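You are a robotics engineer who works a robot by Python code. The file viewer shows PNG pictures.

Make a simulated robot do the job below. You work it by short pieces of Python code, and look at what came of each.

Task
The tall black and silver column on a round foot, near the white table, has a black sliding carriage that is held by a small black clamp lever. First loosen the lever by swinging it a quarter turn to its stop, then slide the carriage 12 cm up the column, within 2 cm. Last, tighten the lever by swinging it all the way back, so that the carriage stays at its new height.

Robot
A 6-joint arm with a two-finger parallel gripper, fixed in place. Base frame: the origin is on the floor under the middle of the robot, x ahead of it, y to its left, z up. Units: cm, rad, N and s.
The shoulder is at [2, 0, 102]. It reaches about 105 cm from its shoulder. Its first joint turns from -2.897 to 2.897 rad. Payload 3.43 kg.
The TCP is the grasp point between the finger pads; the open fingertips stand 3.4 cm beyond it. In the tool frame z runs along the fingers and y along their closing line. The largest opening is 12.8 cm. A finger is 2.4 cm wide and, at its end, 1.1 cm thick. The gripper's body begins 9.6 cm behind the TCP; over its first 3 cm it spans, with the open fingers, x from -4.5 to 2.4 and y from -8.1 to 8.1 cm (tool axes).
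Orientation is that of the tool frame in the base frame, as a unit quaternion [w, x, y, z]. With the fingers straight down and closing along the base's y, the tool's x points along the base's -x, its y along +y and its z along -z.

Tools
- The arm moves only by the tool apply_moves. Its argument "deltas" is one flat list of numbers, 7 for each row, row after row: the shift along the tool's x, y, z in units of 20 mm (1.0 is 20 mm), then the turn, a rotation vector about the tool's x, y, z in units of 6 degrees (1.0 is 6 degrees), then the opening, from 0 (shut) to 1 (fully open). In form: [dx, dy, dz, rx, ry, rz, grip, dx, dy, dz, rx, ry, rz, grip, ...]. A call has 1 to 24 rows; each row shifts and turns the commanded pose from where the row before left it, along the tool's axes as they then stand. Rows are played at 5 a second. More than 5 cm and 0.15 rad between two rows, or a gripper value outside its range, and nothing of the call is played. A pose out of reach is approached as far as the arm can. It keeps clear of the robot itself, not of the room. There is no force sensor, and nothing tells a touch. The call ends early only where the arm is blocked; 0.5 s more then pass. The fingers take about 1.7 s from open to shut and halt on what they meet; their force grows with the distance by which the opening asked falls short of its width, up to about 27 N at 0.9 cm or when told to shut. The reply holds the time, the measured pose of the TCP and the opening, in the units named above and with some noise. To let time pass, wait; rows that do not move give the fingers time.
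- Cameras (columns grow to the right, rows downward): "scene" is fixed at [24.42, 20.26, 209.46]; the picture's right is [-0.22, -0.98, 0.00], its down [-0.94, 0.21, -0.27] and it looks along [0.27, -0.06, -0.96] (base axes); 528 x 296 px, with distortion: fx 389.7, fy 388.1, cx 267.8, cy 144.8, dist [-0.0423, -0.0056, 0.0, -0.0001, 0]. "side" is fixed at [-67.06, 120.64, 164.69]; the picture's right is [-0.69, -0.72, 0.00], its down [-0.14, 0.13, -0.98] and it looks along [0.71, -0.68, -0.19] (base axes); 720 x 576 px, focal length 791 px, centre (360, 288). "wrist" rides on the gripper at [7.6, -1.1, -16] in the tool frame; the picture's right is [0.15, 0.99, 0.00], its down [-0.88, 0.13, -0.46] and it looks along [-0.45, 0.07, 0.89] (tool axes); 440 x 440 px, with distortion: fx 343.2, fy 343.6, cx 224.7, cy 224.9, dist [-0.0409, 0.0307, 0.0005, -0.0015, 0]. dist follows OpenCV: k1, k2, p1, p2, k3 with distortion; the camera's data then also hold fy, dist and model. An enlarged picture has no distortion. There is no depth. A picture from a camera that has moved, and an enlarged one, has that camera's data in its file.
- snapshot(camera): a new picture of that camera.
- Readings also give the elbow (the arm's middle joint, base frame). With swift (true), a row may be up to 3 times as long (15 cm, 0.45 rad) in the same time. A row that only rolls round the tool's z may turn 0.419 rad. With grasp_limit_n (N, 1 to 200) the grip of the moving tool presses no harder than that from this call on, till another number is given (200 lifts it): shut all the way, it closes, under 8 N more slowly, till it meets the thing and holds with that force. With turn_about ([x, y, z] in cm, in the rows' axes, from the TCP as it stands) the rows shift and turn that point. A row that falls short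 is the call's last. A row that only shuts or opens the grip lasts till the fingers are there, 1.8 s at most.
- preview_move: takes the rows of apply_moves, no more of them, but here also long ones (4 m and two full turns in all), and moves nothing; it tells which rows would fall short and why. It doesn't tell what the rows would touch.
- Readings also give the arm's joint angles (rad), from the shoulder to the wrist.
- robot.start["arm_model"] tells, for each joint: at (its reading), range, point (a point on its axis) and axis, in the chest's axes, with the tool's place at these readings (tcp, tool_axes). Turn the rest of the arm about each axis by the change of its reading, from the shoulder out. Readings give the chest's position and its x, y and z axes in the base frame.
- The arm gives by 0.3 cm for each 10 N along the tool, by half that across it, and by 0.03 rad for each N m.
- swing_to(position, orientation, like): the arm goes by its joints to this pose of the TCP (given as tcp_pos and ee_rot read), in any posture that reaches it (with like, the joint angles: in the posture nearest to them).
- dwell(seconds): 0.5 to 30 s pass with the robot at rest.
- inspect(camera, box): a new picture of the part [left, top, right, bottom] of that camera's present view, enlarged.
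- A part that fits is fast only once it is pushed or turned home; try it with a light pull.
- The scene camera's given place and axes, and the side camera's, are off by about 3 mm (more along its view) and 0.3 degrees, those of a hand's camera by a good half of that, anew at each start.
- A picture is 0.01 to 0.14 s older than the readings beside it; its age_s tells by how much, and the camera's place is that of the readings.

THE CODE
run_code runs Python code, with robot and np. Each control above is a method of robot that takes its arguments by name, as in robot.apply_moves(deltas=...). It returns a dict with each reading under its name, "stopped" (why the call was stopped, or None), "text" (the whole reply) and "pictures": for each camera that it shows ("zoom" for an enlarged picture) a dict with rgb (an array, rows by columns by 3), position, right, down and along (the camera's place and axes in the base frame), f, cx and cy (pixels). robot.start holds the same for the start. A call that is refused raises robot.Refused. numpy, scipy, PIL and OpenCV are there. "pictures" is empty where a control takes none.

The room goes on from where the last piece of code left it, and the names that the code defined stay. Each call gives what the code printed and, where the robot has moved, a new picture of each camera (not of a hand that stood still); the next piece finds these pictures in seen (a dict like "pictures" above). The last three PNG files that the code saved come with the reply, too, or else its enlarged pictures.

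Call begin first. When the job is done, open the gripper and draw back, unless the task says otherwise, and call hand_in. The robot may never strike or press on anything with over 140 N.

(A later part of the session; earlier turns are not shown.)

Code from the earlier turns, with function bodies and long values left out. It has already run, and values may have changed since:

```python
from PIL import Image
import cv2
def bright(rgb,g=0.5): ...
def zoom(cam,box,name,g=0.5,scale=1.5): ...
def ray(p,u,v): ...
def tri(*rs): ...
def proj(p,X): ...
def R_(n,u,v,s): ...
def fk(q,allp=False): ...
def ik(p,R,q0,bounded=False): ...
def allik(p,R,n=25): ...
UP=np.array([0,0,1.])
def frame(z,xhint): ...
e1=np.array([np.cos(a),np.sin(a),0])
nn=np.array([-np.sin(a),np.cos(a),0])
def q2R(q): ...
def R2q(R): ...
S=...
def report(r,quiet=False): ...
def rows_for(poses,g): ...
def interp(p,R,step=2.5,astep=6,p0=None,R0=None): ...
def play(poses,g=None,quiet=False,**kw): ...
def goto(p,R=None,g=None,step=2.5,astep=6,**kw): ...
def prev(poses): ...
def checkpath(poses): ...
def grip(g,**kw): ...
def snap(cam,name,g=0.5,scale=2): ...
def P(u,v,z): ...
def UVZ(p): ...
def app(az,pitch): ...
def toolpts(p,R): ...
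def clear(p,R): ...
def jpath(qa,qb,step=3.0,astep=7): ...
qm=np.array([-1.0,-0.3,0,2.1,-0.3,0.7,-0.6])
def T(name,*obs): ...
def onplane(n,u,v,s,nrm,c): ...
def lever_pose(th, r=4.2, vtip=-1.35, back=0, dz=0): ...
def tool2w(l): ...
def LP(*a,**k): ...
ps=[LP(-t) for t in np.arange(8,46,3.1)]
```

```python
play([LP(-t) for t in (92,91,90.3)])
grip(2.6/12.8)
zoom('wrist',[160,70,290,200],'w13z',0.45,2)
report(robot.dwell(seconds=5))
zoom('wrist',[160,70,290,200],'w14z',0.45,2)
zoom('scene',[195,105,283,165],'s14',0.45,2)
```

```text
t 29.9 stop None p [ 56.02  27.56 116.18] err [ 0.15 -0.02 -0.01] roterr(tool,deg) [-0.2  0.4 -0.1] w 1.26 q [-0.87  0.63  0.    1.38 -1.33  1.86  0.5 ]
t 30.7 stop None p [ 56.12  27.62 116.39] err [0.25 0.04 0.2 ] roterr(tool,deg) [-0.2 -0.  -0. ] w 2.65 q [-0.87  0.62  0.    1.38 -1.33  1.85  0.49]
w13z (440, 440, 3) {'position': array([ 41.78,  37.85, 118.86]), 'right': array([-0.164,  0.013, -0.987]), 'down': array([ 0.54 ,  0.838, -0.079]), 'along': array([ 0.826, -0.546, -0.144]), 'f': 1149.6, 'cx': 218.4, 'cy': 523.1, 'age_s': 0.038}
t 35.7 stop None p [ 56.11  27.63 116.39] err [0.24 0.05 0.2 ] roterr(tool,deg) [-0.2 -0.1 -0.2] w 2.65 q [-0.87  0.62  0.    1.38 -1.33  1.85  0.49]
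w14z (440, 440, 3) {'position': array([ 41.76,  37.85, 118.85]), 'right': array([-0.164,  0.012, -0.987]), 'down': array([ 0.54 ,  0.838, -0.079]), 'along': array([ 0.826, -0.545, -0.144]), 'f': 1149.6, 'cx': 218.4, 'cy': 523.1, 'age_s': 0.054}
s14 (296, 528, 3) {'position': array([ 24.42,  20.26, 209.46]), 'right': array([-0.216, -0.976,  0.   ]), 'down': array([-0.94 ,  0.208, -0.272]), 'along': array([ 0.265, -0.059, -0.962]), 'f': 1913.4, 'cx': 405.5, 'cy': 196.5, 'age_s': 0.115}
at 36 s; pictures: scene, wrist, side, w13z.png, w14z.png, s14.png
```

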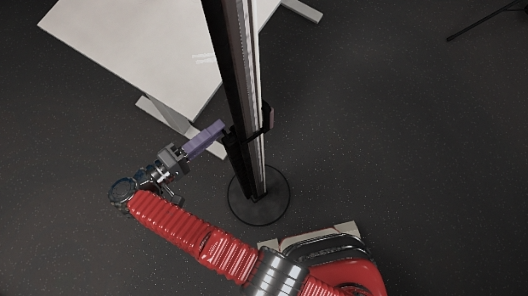

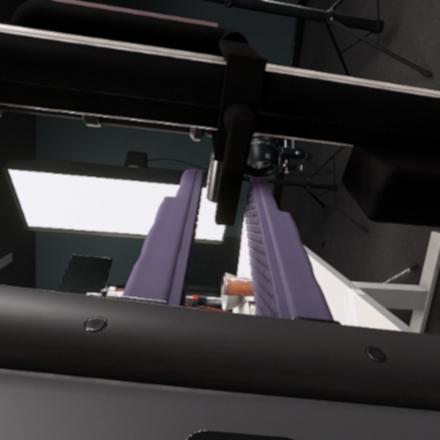

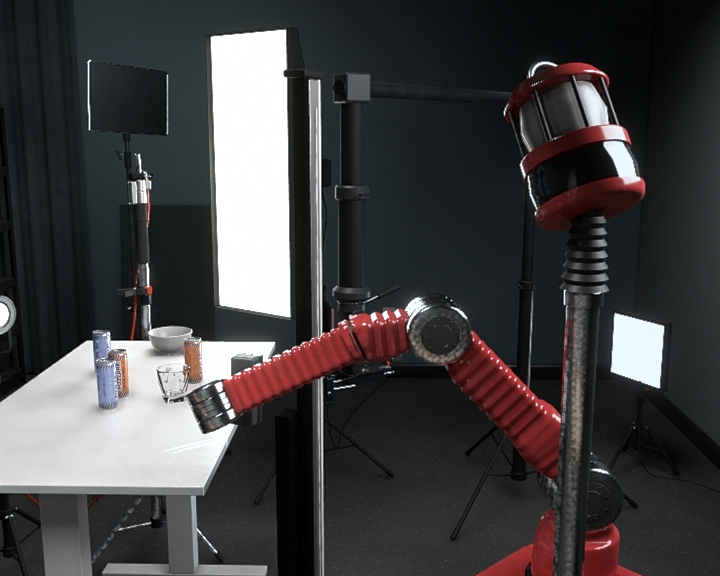

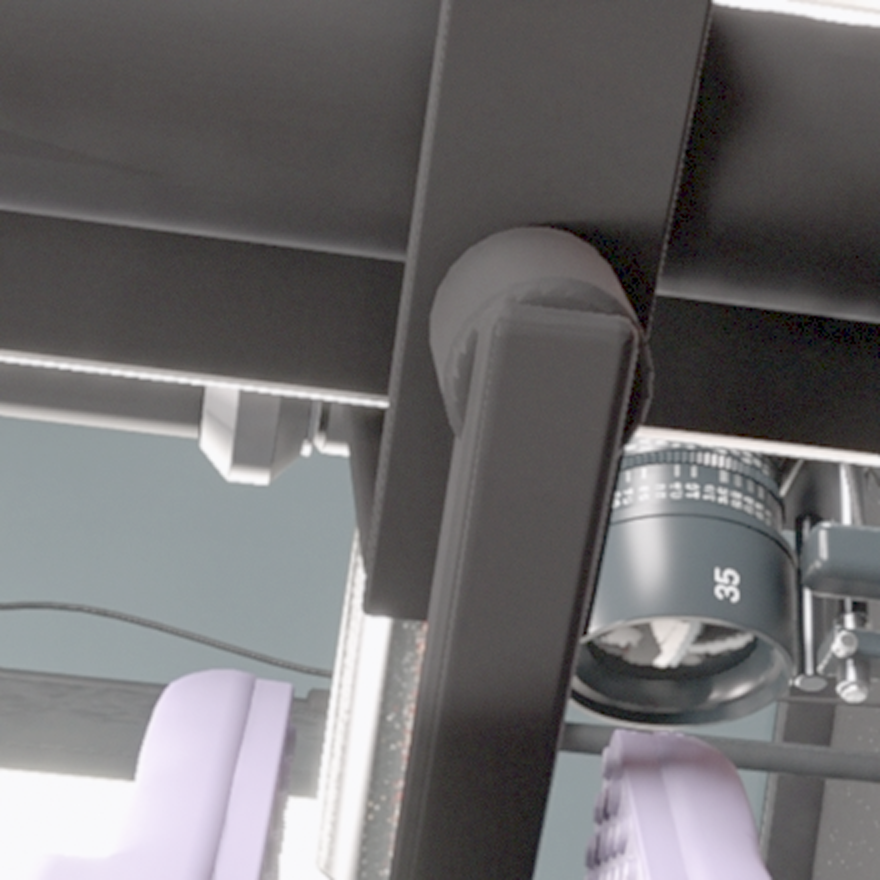

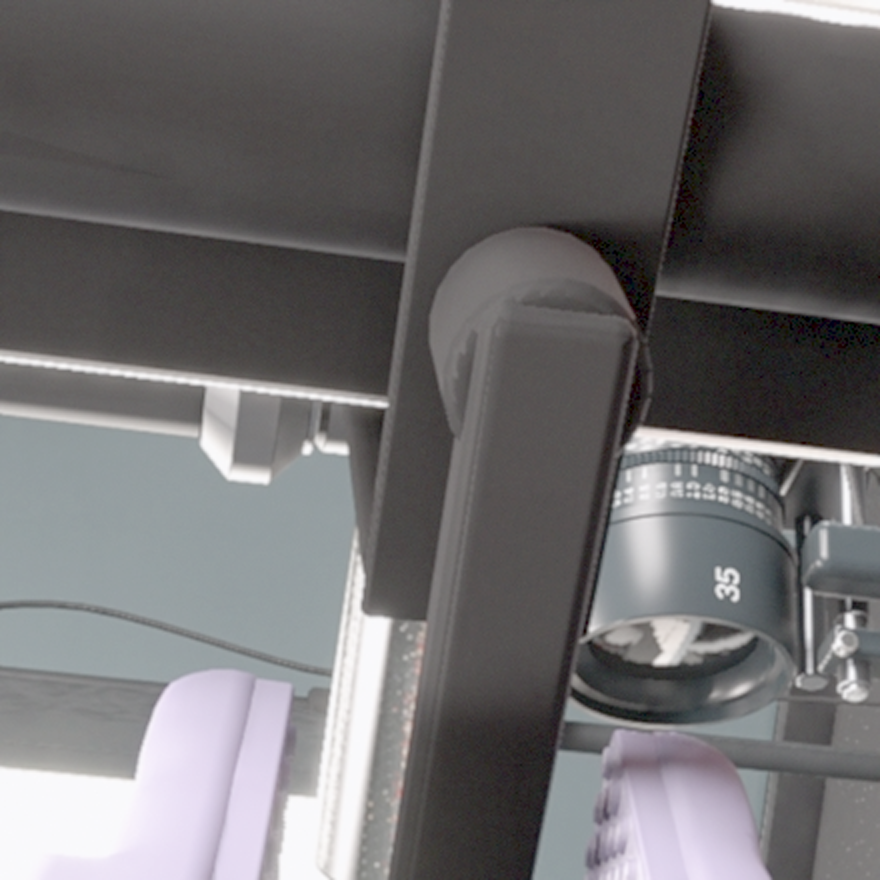

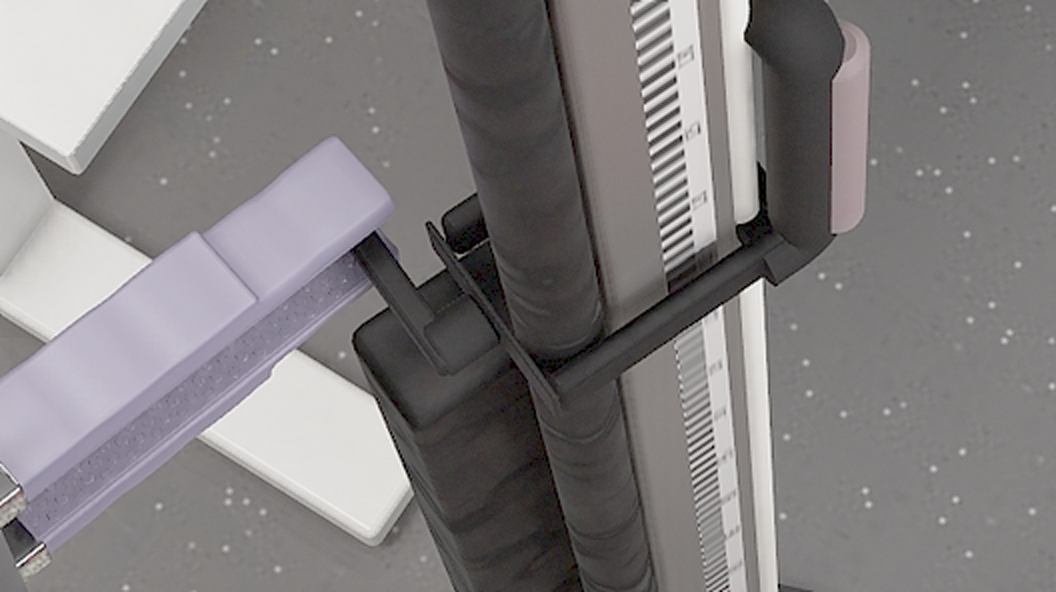

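```python
a1,a2=onplane('w14z',637,345,2,nn,-0.2),onplane('w14z',534,876,2,nn,-0.2)
b1,b2=onplane('w14z',403,262,2,nn,-1.97),onplane('w14z',364,610,2,nn,-1.97)
print(UVZ(a1),UVZ(a2),np.degrees(np.arctan2((a2-a1)[2],(a2-a1)@e1)),UVZ(b1),UVZ(b2),np.degrees(np.arctan2((b2-b1)[2],(b2-b1)@e1)))
goto(*LP(-90,back=5),step=1.2)
zoom('scene',[205,95,293,155],'s15',0.45,2)
goto(P(55,11,117),frame(app(18,5),-e1),step=2)
# handle points
T('pink top',('w2',277,452,2),('c',586,287,1.5),('b',757,145,2))
T('pink bot',('w2',313,203,2),('a',700,467,1.5),('b',752,325,2))
T('handle end',('w2',303,490,2),('b',652,40,2))
for az in (0,20,30,45):
    for pt in (0,20):
        A_=np.radians(az); d=(e1*np.cos(A_)+nn*np.sin(A_))*np.cos(np.radians(pt))-UP*np.sin(np.radians(pt))
        print(az,pt,allik(P(55,-10.3,123),frame(d,-UP),8))
```

```text
[ 58.19  -0.2  115.26] [ 62.8   -0.2  115.28] 0.2200660137628872 [ 58.22  -1.97 116.94] [ 61.24  -1.97 116.87] -1.268667809324699
t 37.1 stop None p [ 53.6   31.94 116.8 ] err [0.18 0.02 0.2 ] roterr(tool,deg) [-0.2  0.   0.1] w 2.65 q [-0.94  0.67  0.    1.29 -1.31  1.93  0.46]
s15 (296, 528, 3) {'position': array([ 24.42,  20.26, 209.46]), 'right': array([-0.216, -0.976,  0.   ]), 'down': array([-0.94 ,  0.208, -0.272]), 'along': array([ 0.265, -0.059, -0.962]), 'f': 1913.4, 'cx': 356.3, 'cy': 245.7, 'age_s': 0.119}
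t 38.3 stop None p [ 45.54  32.92 117.15] err [-0.    0.18  0.15] roterr(tool,deg) [-0.   0.   0.2] w 2.65 q [-1.09  0.45  0.    1.64 -1.31  1.83  0.6 ]
pink top [ 54.35  12.69 128.4 ] [ 54.74 -10.9  128.4 ] [0.18, 0.16, 0.18]
pink bot [ 54.04  12.8  117.02] [ 54.5  -10.67 117.02] [0.06, 0.08, 0.12]
handle end [ 56.68  14.73 130.23] [ 57.7  -10.   130.23] [0.26, 0.26]
0 0 [(array([-0.1 , -0.26,  0.  ,  2.4 , -0.56, -0.65,  0.46]), True), (array([-0.1 , -0.26,  0.  ,  2.4 ,  2.59,  0.65, -2.68]), True)]
0 20 [(array([-0.12, -0.3 ,  0.  ,  2.21,  1.48,  0.29, -1.59]), True), (array([-0.12, -0.31,  0.  ,  2.22, -1.66, -0.29,  1.55]), True)]
20 0 [(array([ 0.12, -0.12,  0.  ,  2.28,  1.99,  1.03, -2.28]), True), (array([ 0.12, -0.12,  0.  ,  2.28, -1.15, -1.03,  0.86]), True)]
20 20 [(array([ 0.09, -0.19,  0.  ,  2.11,  1.42,  0.81, -1.74]), True), (array([ 0.09, -0.19,  0.  ,  2.11, -1.72, -0.81,  1.4 ]), True)]
30 0 [(array([ 0.19, -0.03,  0.  ,  2.19,  1.82,  1.21, -2.2 ]), True), (array([ 0.19, -0.03,  0.  ,  2.19, -1.32, -1.21,  0.94]), True)]
30 20 [(array([ 0.15, -0.1 ,  0.  ,  2.03,  1.37,  1.02, -1.79]), True), (array([ 0.15, -0.1 ,  0.  ,  2.03, -1.77, -1.02,  1.35]), True)]
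45 0 [(array([ 0.23,  0.12,  0.  ,  2.02,  1.64,  1.46, -2.14]), True), (array([ 0.23,  0.12,  0.  ,  2.02, -1.5 , -1.46,  1.  ]), True)]
45 20 [(array([ 0.2 ,  0.05,  0.  ,  1.88,  1.29,  1.31, -1.85]), True), (array([ 0.2 ,  0.05,  0.  ,  1.88, -1.85, -1.31,  1.29]), True)]
at 38 s; pictures: scene, wrist, side, s15.png
```

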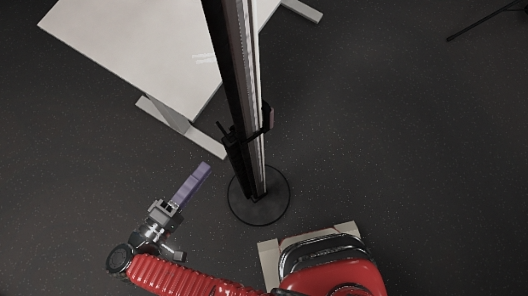

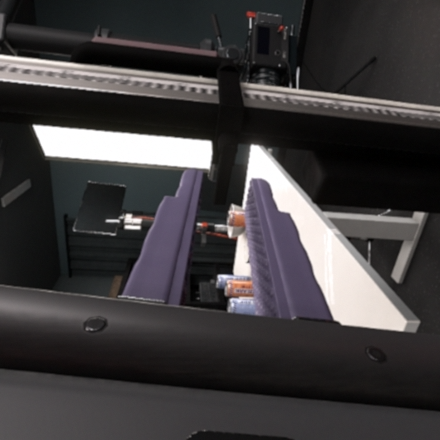

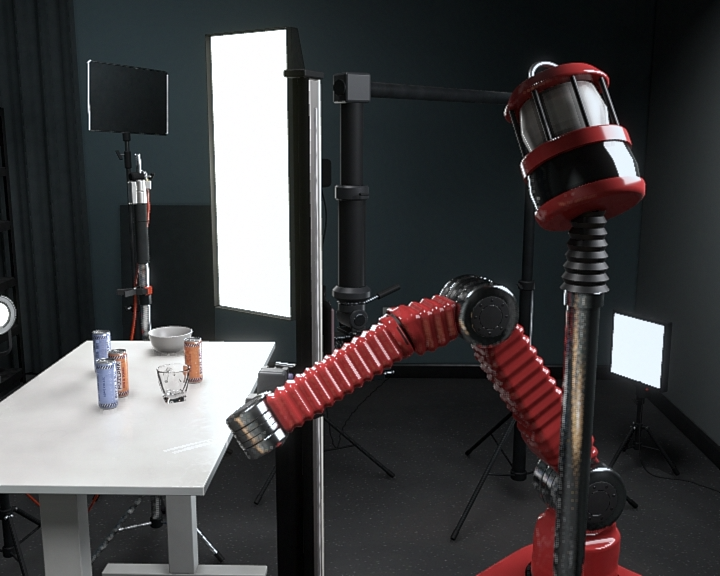

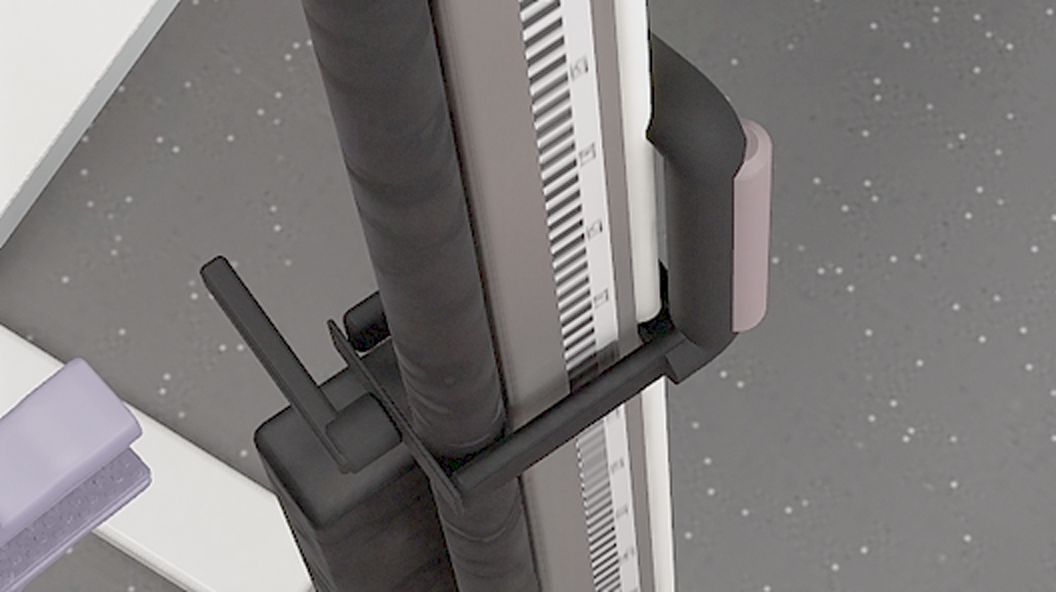

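```python
def happ(az,pt):
    A_,pt=np.radians([az,pt]); return (e1*np.cos(A_)+nn*np.sin(A_))*np.cos(pt)-UP*np.sin(pt)
d=happ(40,25); ph=P(55,-10.3,126)-13*d; Rh=frame(d,-UP)
qh,e=ik(ph,Rh,np.array([0.3,-0.3,0,2.2,1.37,1.02,-1.79])); print(qh.round(2),e)
qf=np.array([-0.24,-0.72,0,2.27,0.33,0.7,-0.38])
ps=jpath(S['q'],qm)+jpath(qm,qf)+jpath(qf,qh); ps[-1]=(ph,Rh)
for p,R in ps: print(UVZ(p),round(clear(p,R),1))
```

```text
[ 0.44 -0.07  0.    1.74  1.14  1.53 -1.66] 3.4322897705356496e-14
[ 54.67  10.49 116.58] 12.6
[ 54.15  10.13 115.76] 11.7
[ 53.52  10.01 114.91] 11.2
[ 52.81  10.14 114.12] 11.1
[ 52.03  10.52 113.38] 11.3
[ 51.2   11.15 112.78] 12.0
[ 50.31  12.01 112.33] 13.0
[ 49.38  13.11 112.1 ] 14.4
[ 48.45  14.35 112.12] 16.0
[ 47.5   15.74 112.45] 18.0
[ 46.57  17.17 113.09] 20.0
[ 45.64  18.61 114.09] 22.1
[ 44.74  19.96 115.42] 24.1
[ 44.11  20.82 116.58] 25.5
[ 44.2   18.11 117.27] 22.1
[ 44.13  15.5  117.98] 19.1
[ 43.89  12.93 118.7 ] 16.4
[ 43.51  10.5  119.44] 14.3
[ 43.     8.18 120.18] 13.0
[ 42.37   5.94 120.95] 12.0
[ 41.63   3.84 121.73] 11.8
[ 40.79   1.82 122.54] 12.5
[ 39.86  -0.06 123.37] 14.0
[ 38.84  -1.85 124.22] 15.8
[ 38.5   -2.38 124.5 ] 16.5
[ 40.04  -3.93 124.26] 14.8
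[ 41.73  -5.67 124.7 ] 13.1
[ 43.32  -7.73 125.75] 11.8
[ 44.59 -10.1  127.16] 11.5
[ 45.44 -12.61 128.64] 12.2
[ 45.89 -15.23 130.11] 13.7
[ 45.97 -17.87 131.49] 15.0
at 38 s; pictures: none, as the robot has not moved
```

```python
play(ps,g=5/12.8)
snap('wrist','h1')
zoom('wrist',[110,40,340,270],'h1z',0.45,2)
```

```text
t 43.7 stop None p [ 36.21  14.32 124.36] err [ 0.08 -0.04  0.14] roterr(tool,deg) [ 0.  -0.1  0.3] w 5.04 q [-0.26 -0.7   0.    2.26  0.31  0.7  -0.38]
t 45.9 stop None p [ 49.41   2.67 131.42] err [ 0.16 -0.05 -0.07] roterr(tool,deg) [0.1 0.3 0.1] w 5.04 q [ 0.44 -0.07  0.    1.73  1.13  1.52 -1.65]
h1z (440, 440, 3) {'position': array([ 42.76, -13.57, 131.51]), 'right': array([-0.918,  0.374, -0.133]), 'down': array([-0.134,  0.022,  0.991]), 'along': array([0.374, 0.927, 0.03 ]), 'f': 648.4, 'cx': 218.7, 'cy': 354.1, 'age_s': 0.053}
at 46 s; pictures: scene, wrist, side, h1.png, h1z.png
```

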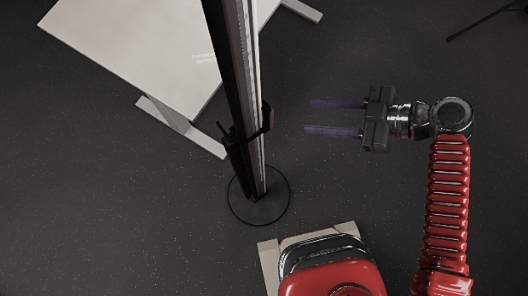

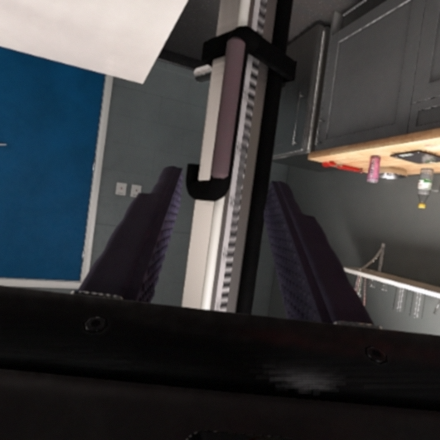

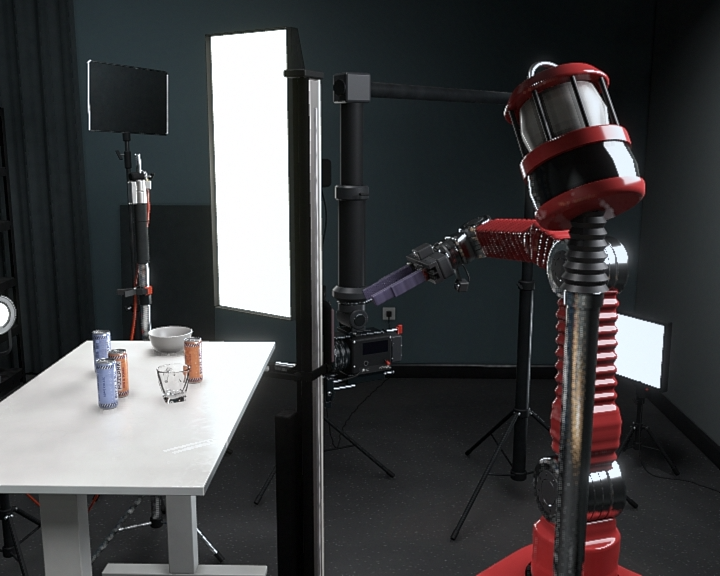

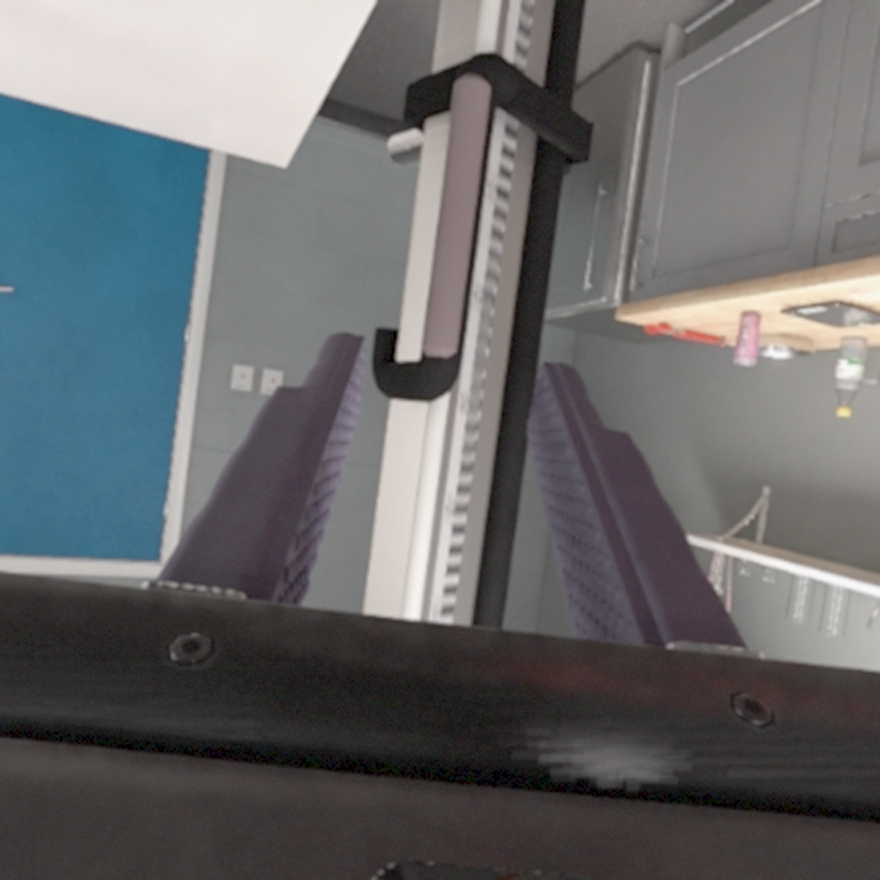

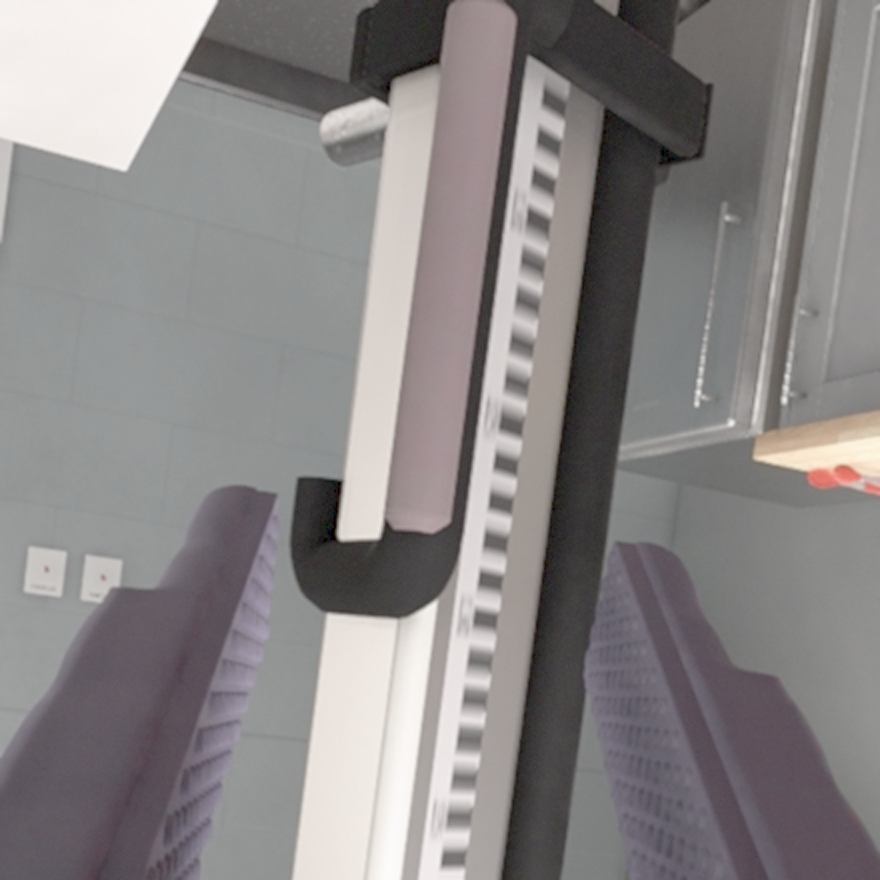

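```python
def line2(n,u,v,s):
    o,d=R_(n,u,v,s); return np.array([o@e1,o@nn]),np.array([d@e1,d@nn])/np.hypot(d@e1,d@nn)
L={'w2 pinkL':('w2z',126,300,2),'w2 pinkR':('w2z',187,300,2),'w2 blackR':('w2z',245,300,2),'w2 colL':('w2z',173,800,2),'w2 scaleL':('w2z',246,800,2),
'h1 pinkL':('h1z',411,300,2),'h1 pinkR':('h1z',478,300,2),'h1 blackR':('h1z',495,300,2),'h1 colL':('h1z',304,800,2),'h1 cornL':('h1z',376,800,2),'h1 cornR':('h1z',421,800,2),'h1 scaleL':('h1z',426,800,2),
'a pinkR':('a',711,250,1.5),'a pinkL':('a',690,250,1.5),'a blackL':('a',612,250,1.5),'a colR':('a',608,700,1.5),
'b pinkR':('b',768,250,2),'b pinkL':('b',734,250,2),'b blackL':('b',667,250,2),'b colR':('b',655,200,2)}
im=np.full((900,900,3),255,np.uint8)
def px(p): return (int((p[0]-51)*90),int(900-(p[1]+14)*90))
for k in range(11):
    cv2.line(im,px((51+k,-14)),px((51+k,-4)),(220,220,220));cv2.line(im,px((51,-14+k)),px((61,-14+k)),(220,220,220))
    cv2.putText(im,str(51+k),px((51+k,-13.9)),0,0.5,(0,0,0));cv2.putText(im,str(-14+k),px((51,-14+k)),0,0.5,(0,0,0))
for i,(k,v) in enumerate(L.items()):
    o,d=line2(*v); c=(255,0,160) if 'pink' in k else (0,0,0) if 'black' in k else (0,140,255)
    t0=(np.array([56,-9])-o)@d
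    cv2.line(im,px(o+d*(t0-8)),px(o+d*(t0+8)),c,1,cv2.LINE_AA); cv2.putText(im,k,px(o+d*(t0+2.2+0.5*(i%4))),0,0.45,c)
Image.fromarray(im).save('plan.png')
```

```text
at 46 s; pictures: plan.png
```

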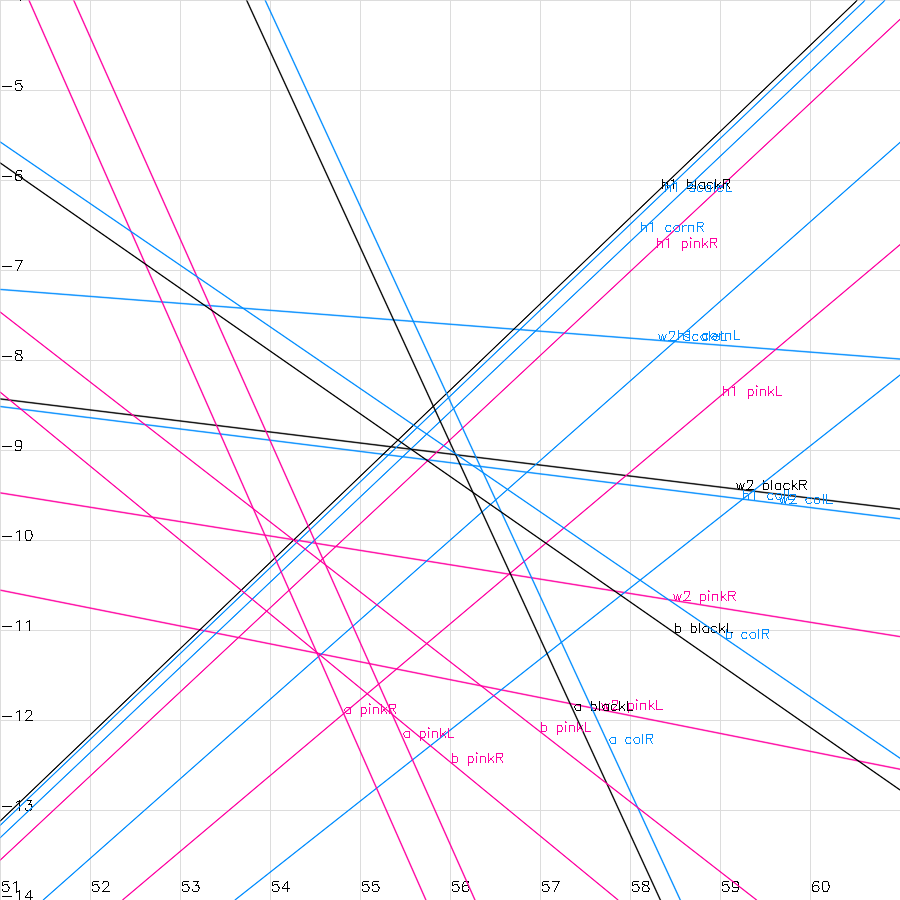

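```python
dH=happ(45,0); RH=frame(dH,-UP); HC=P(55.38,-10.08,123.0)
def HP(back=0,dz=0): return HC+dH*(0.8-3.4-back)+UP*dz-np.array([0.1,0,0.05])
ps=interp(HP(6),RH,2,5)+interp(HP(3.5),RH,1.2,5,HP(6),RH)
checkpath(ps+[(HP(0),RH),(HP(0,12.5),RH),(HP(6,12.5),RH)])
play(ps,g=4.6/12.8)
snap('wrist','h2')
zoom('wrist',[150,100,300,250],'h2z',0.45,2)
zoom('scene',[230,85,318,145],'s16',0.45,2)
```

```text
[ 49.6   3.2 130.1] [ 0.45 -0.06  0.    1.8   1.21  1.52 -1.74] True 0.0
[ 50.    3.7 128.6] [ 0.45 -0.04  0.    1.86  1.28  1.53 -1.81] True 0.0
[ 50.4   4.2 127.2] [ 0.44 -0.01  0.    1.91  1.35  1.54 -1.9 ] True 0.0
[ 50.7   4.7 125.8] [ 0.44  0.02  0.    1.96  1.42  1.56 -1.98] True 0.0
[ 51.1   5.2 124.4] [ 0.43  0.06  0.    1.99  1.48  1.58 -2.06] True 0.0
[ 51.5   5.6 123. ] [ 0.41  0.11  0.    2.03  1.54  1.62 -2.14] True 0.0
[ 51.8   6.4 123. ] [ 0.4   0.11  0.    2.03  1.55  1.6  -2.14] True 0.0
[ 52.1   7.2 123. ] [ 0.38  0.11  0.    2.03  1.56  1.59 -2.14] True 0.0
[ 52.4   8.  123. ] [ 0.36  0.11  0.    2.03  1.57  1.57 -2.14] True 0.0
[ 53.6  11.3 123. ] [ 0.28  0.11  0.    2.03  1.61  1.5  -2.14] True 0.0
[ 53.6  11.3 135.4] [ 0.28  0.01  0.    1.81  1.59  1.49 -1.83] True 0.0
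[ 51.5   5.6 135.4] [ 0.41  0.01  0.    1.81  1.56  1.62 -1.83] True 0.0
t 48.1 stop None p [ 52.63   8.05 123.  ] err [0.28 0.06 0.05] roterr(tool,deg) [-0.2 -0.1  0. ] w 4.57 q [ 0.36  0.11  0.    2.02  1.57  1.57 -2.13]
h2z (440, 440, 3) {'position': array([ 47.99,  -7.21, 115.52]), 'right': array([-0.926,  0.347, -0.146]), 'down': array([-0.282, -0.381,  0.88 ]), 'along': array([0.25 , 0.857, 0.451]), 'f': 999.7, 'cx': 218.7, 'cy': 366.4, 'age_s': 0.027}
s16 (296, 528, 3) {'position': array([ 24.42,  20.26, 209.46]), 'right': array([-0.216, -0.976,  0.   ]), 'down': array([-0.94 ,  0.208, -0.272]), 'along': array([ 0.265, -0.059, -0.962]), 'f': 1913.4, 'cx': 233.2, 'cy': 295.3, 'age_s': 0.087}
at 48 s; pictures: scene, wrist, side, h2.png, h2z.png, s16.png
```

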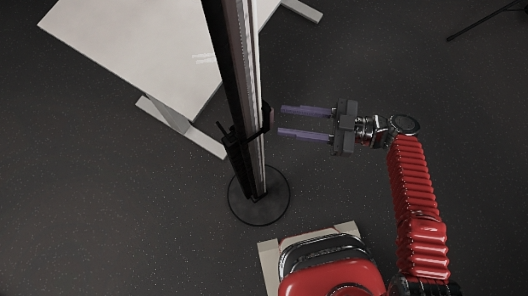

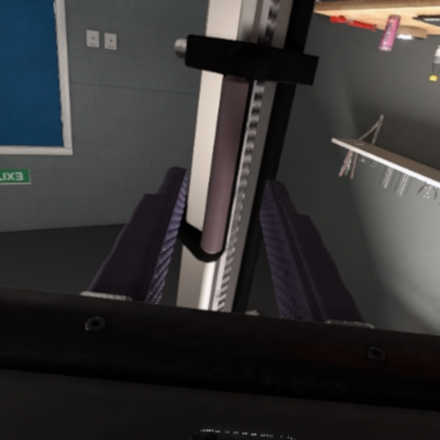

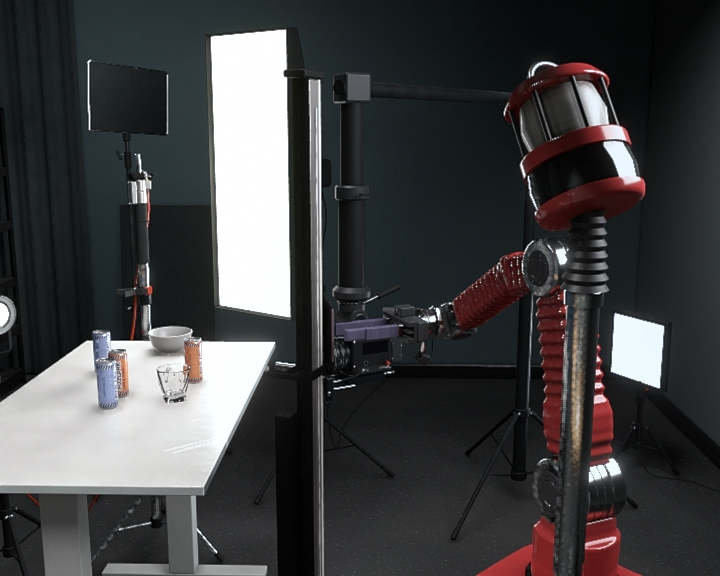

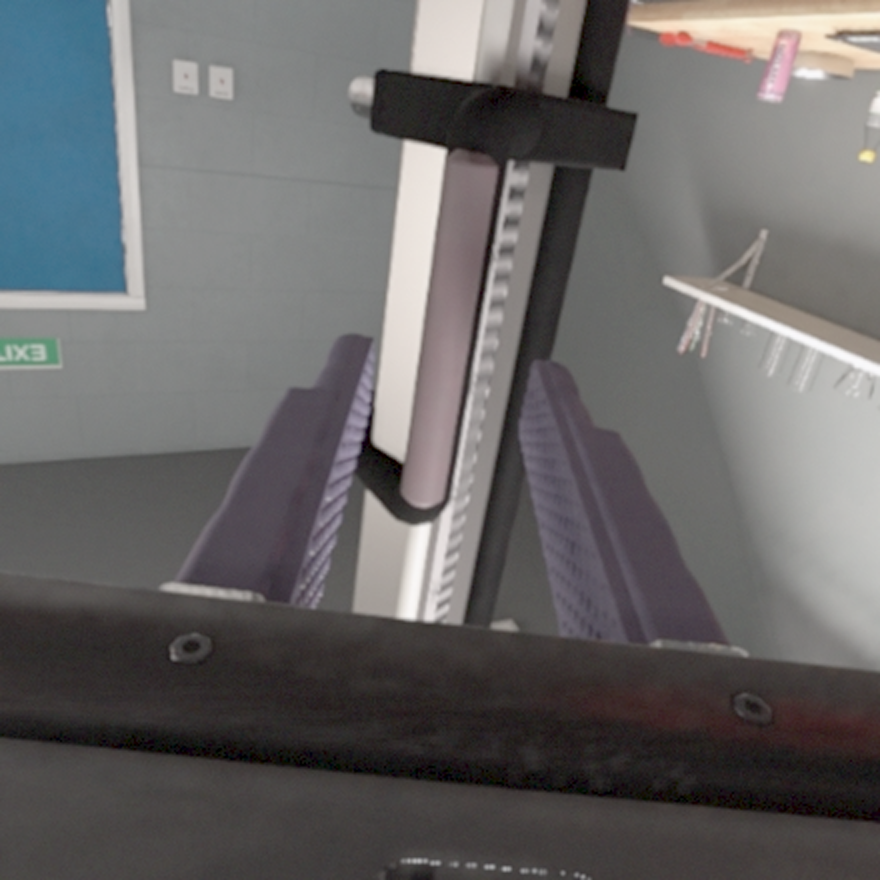

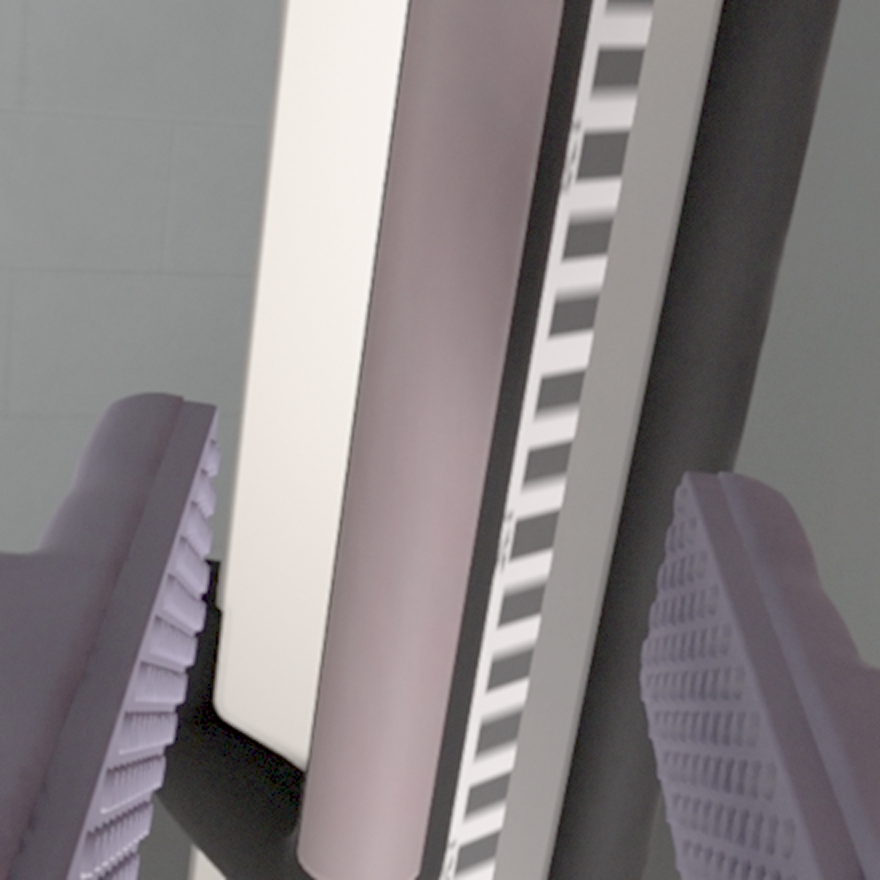

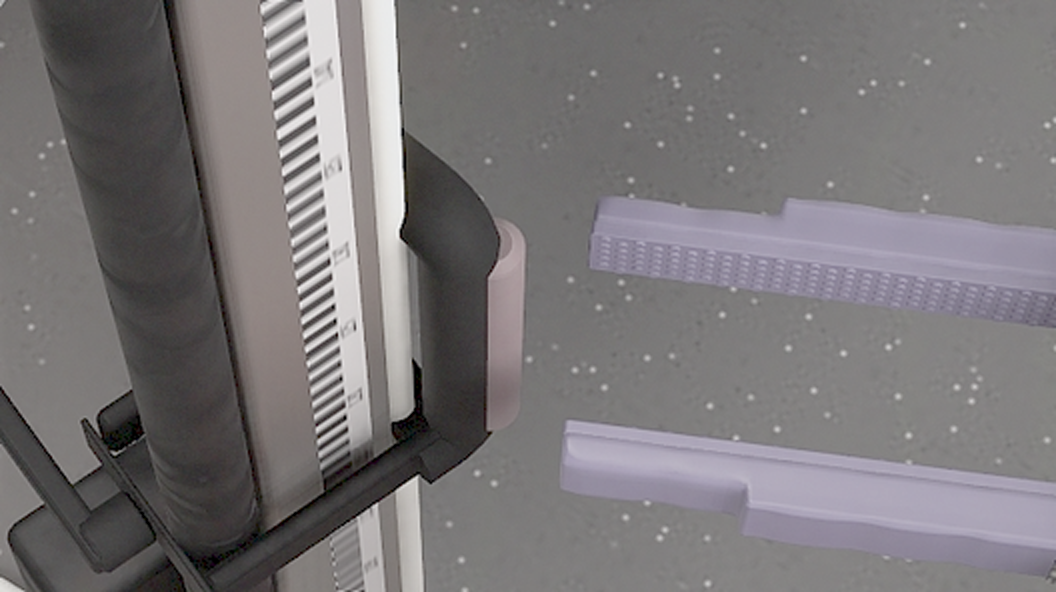

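```python
goto(HP(0),RH,g=3.8/12.8,step=0.9)
zoom('scene',[230,85,318,145],'s17',0.45,2)
grip(0.0,grasp_limit_n=200)
report(robot.dwell(seconds=0.5))
zoom('scene',[230,85,318,145],'s18',0.45,2)
snap('wrist','h3')
```

```text
t 49.4 stop None p [ 53.75  11.37 123.08] err [0.17 0.11 0.13] roterr(tool,deg) [-0.1 -0.1  0.1] w 3.83 q [ 0.28  0.11  0.    2.02  1.62  1.5  -2.13]
s17 (296, 528, 3) {'position': array([ 24.42,  20.26, 209.46]), 'right': array([-0.216, -0.976,  0.   ]), 'down': array([-0.94 ,  0.208, -0.272]), 'along': array([ 0.265, -0.059, -0.962]), 'f': 1913.4, 'cx': 233.2, 'cy': 295.3, 'age_s': 0.075}
t 50.1 stop None p [ 53.78  11.23 123.15] err [ 0.2  -0.03  0.2 ] roterr(tool,deg) [-0.1 -0.2  0.3] w 1.97 q [ 0.28  0.11  0.    2.02  1.62  1.5  -2.13]
t 50.6 stop None p [ 53.78  11.23 123.15] err [ 0.2  -0.03  0.2 ] roterr(tool,deg) [ 0.2 -0.1  0.2] w 1.97 q [ 0.28  0.11  0.    2.02  1.62  1.5  -2.13]
s18 (296, 528, 3) {'position': array([ 24.42,  20.26, 209.46]), 'right': array([-0.216, -0.976,  0.   ]), 'down': array([-0.94 ,  0.208, -0.272]), 'along': array([ 0.265, -0.059, -0.962]), 'f': 1913.4, 'cx': 233.2, 'cy': 295.3, 'age_s': 0.072}
at 51 s; pictures: scene, wrist, side, s17.png, s18.png, h3.png
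```

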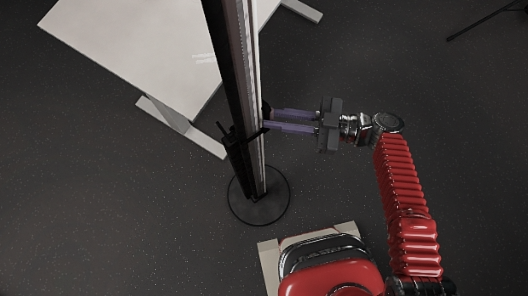

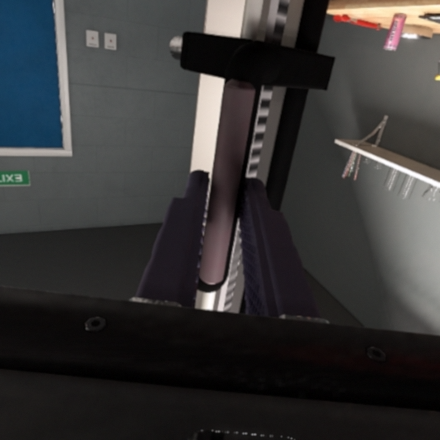

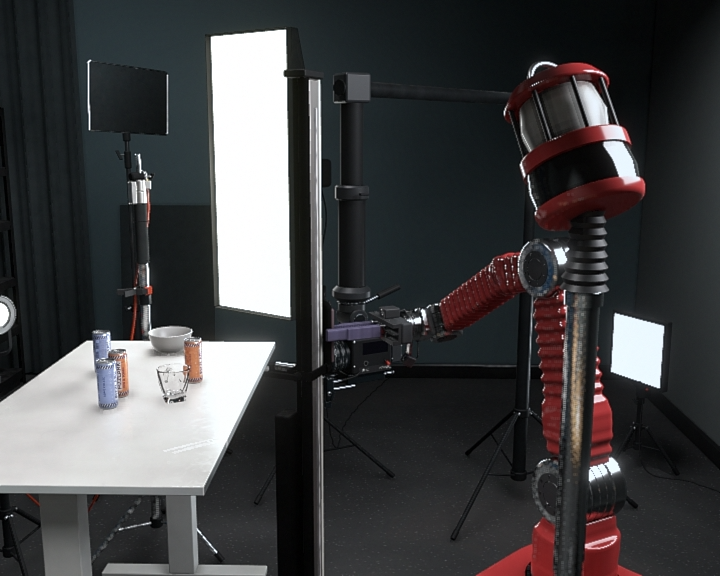

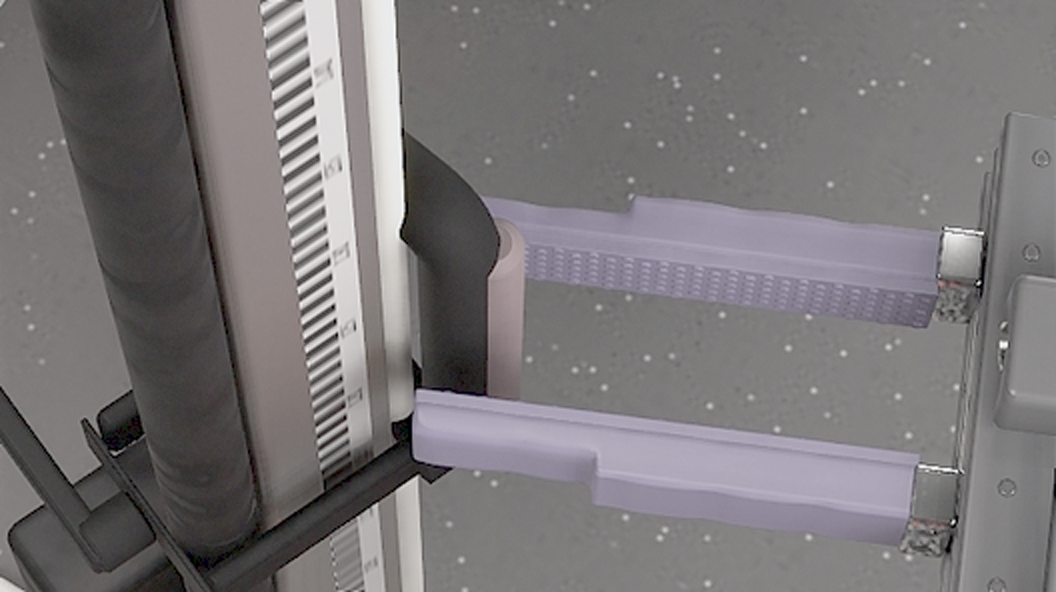

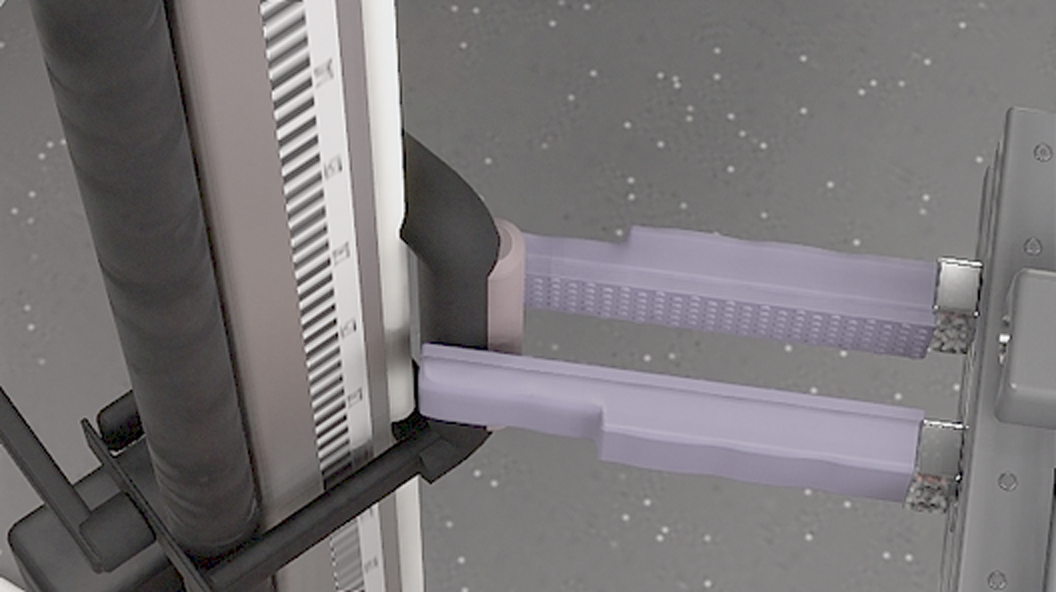

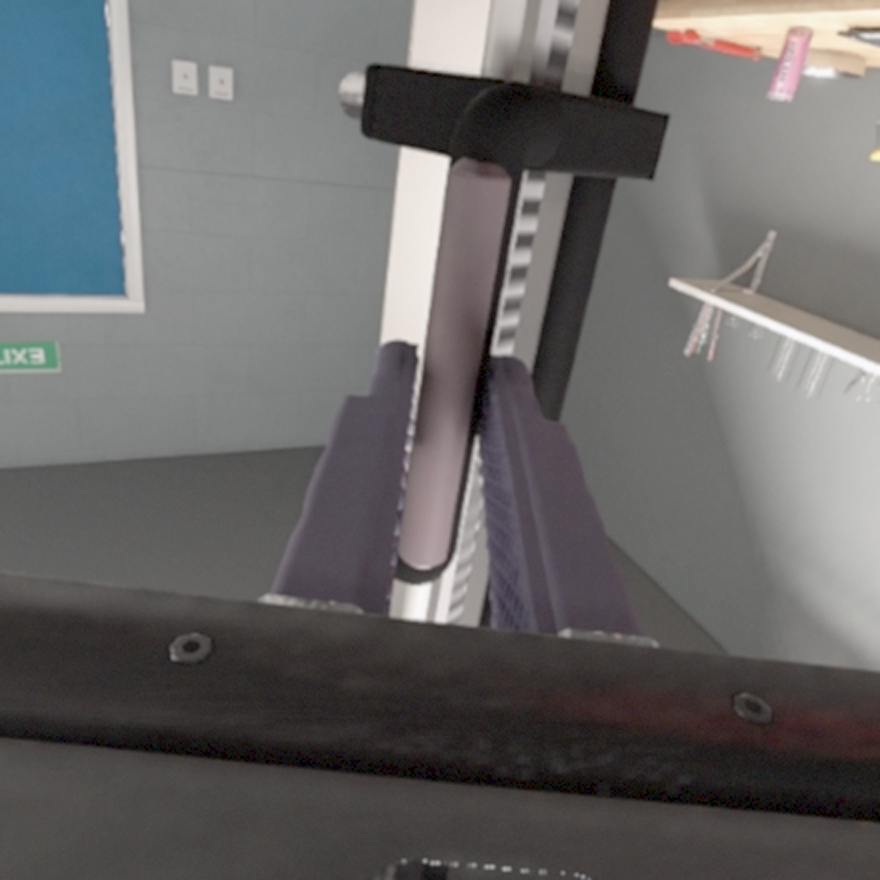

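```python
goto(HP(0,2),RH,step=0.4)
zoom('side',[255,270,405,390],'a2',0.45)
zoom('scene',[205,85,303,155],'s19',0.45,2)
snap('wrist','h4')
```

```text
t 52.0 stop None p [ 53.86  11.32 124.6 ] err [ 0.28  0.06 -0.35] roterr(tool,deg) [0.  0.9 0.3] w 1.97 q [ 0.28  0.09  0.    1.99  1.6   1.49 -2.08]
a2 (576, 720, 3) {'position': array([-67.06, 120.64, 164.69]), 'right': array([-0.691, -0.723,  0.   ]), 'down': array([-0.139,  0.133, -0.981]), 'along': array([ 0.709, -0.678, -0.192]), 'f': 3798.1, 'cx': 504.0, 'cy': 86.4, 'age_s': 0.101}
s19 (296, 528, 3) {'position': array([ 24.42,  20.26, 209.46]), 'right': array([-0.216, -0.976,  0.   ]), 'down': array([-0.94 ,  0.208, -0.272]), 'along': array([ 0.265, -0.059, -0.962]), 'f': 1639.1, 'cx': 322.0, 'cy': 252.9, 'age_s': 0.067}
at 52 s; pictures: scene, wrist, side, a2.png, s19.png, h4.png
```

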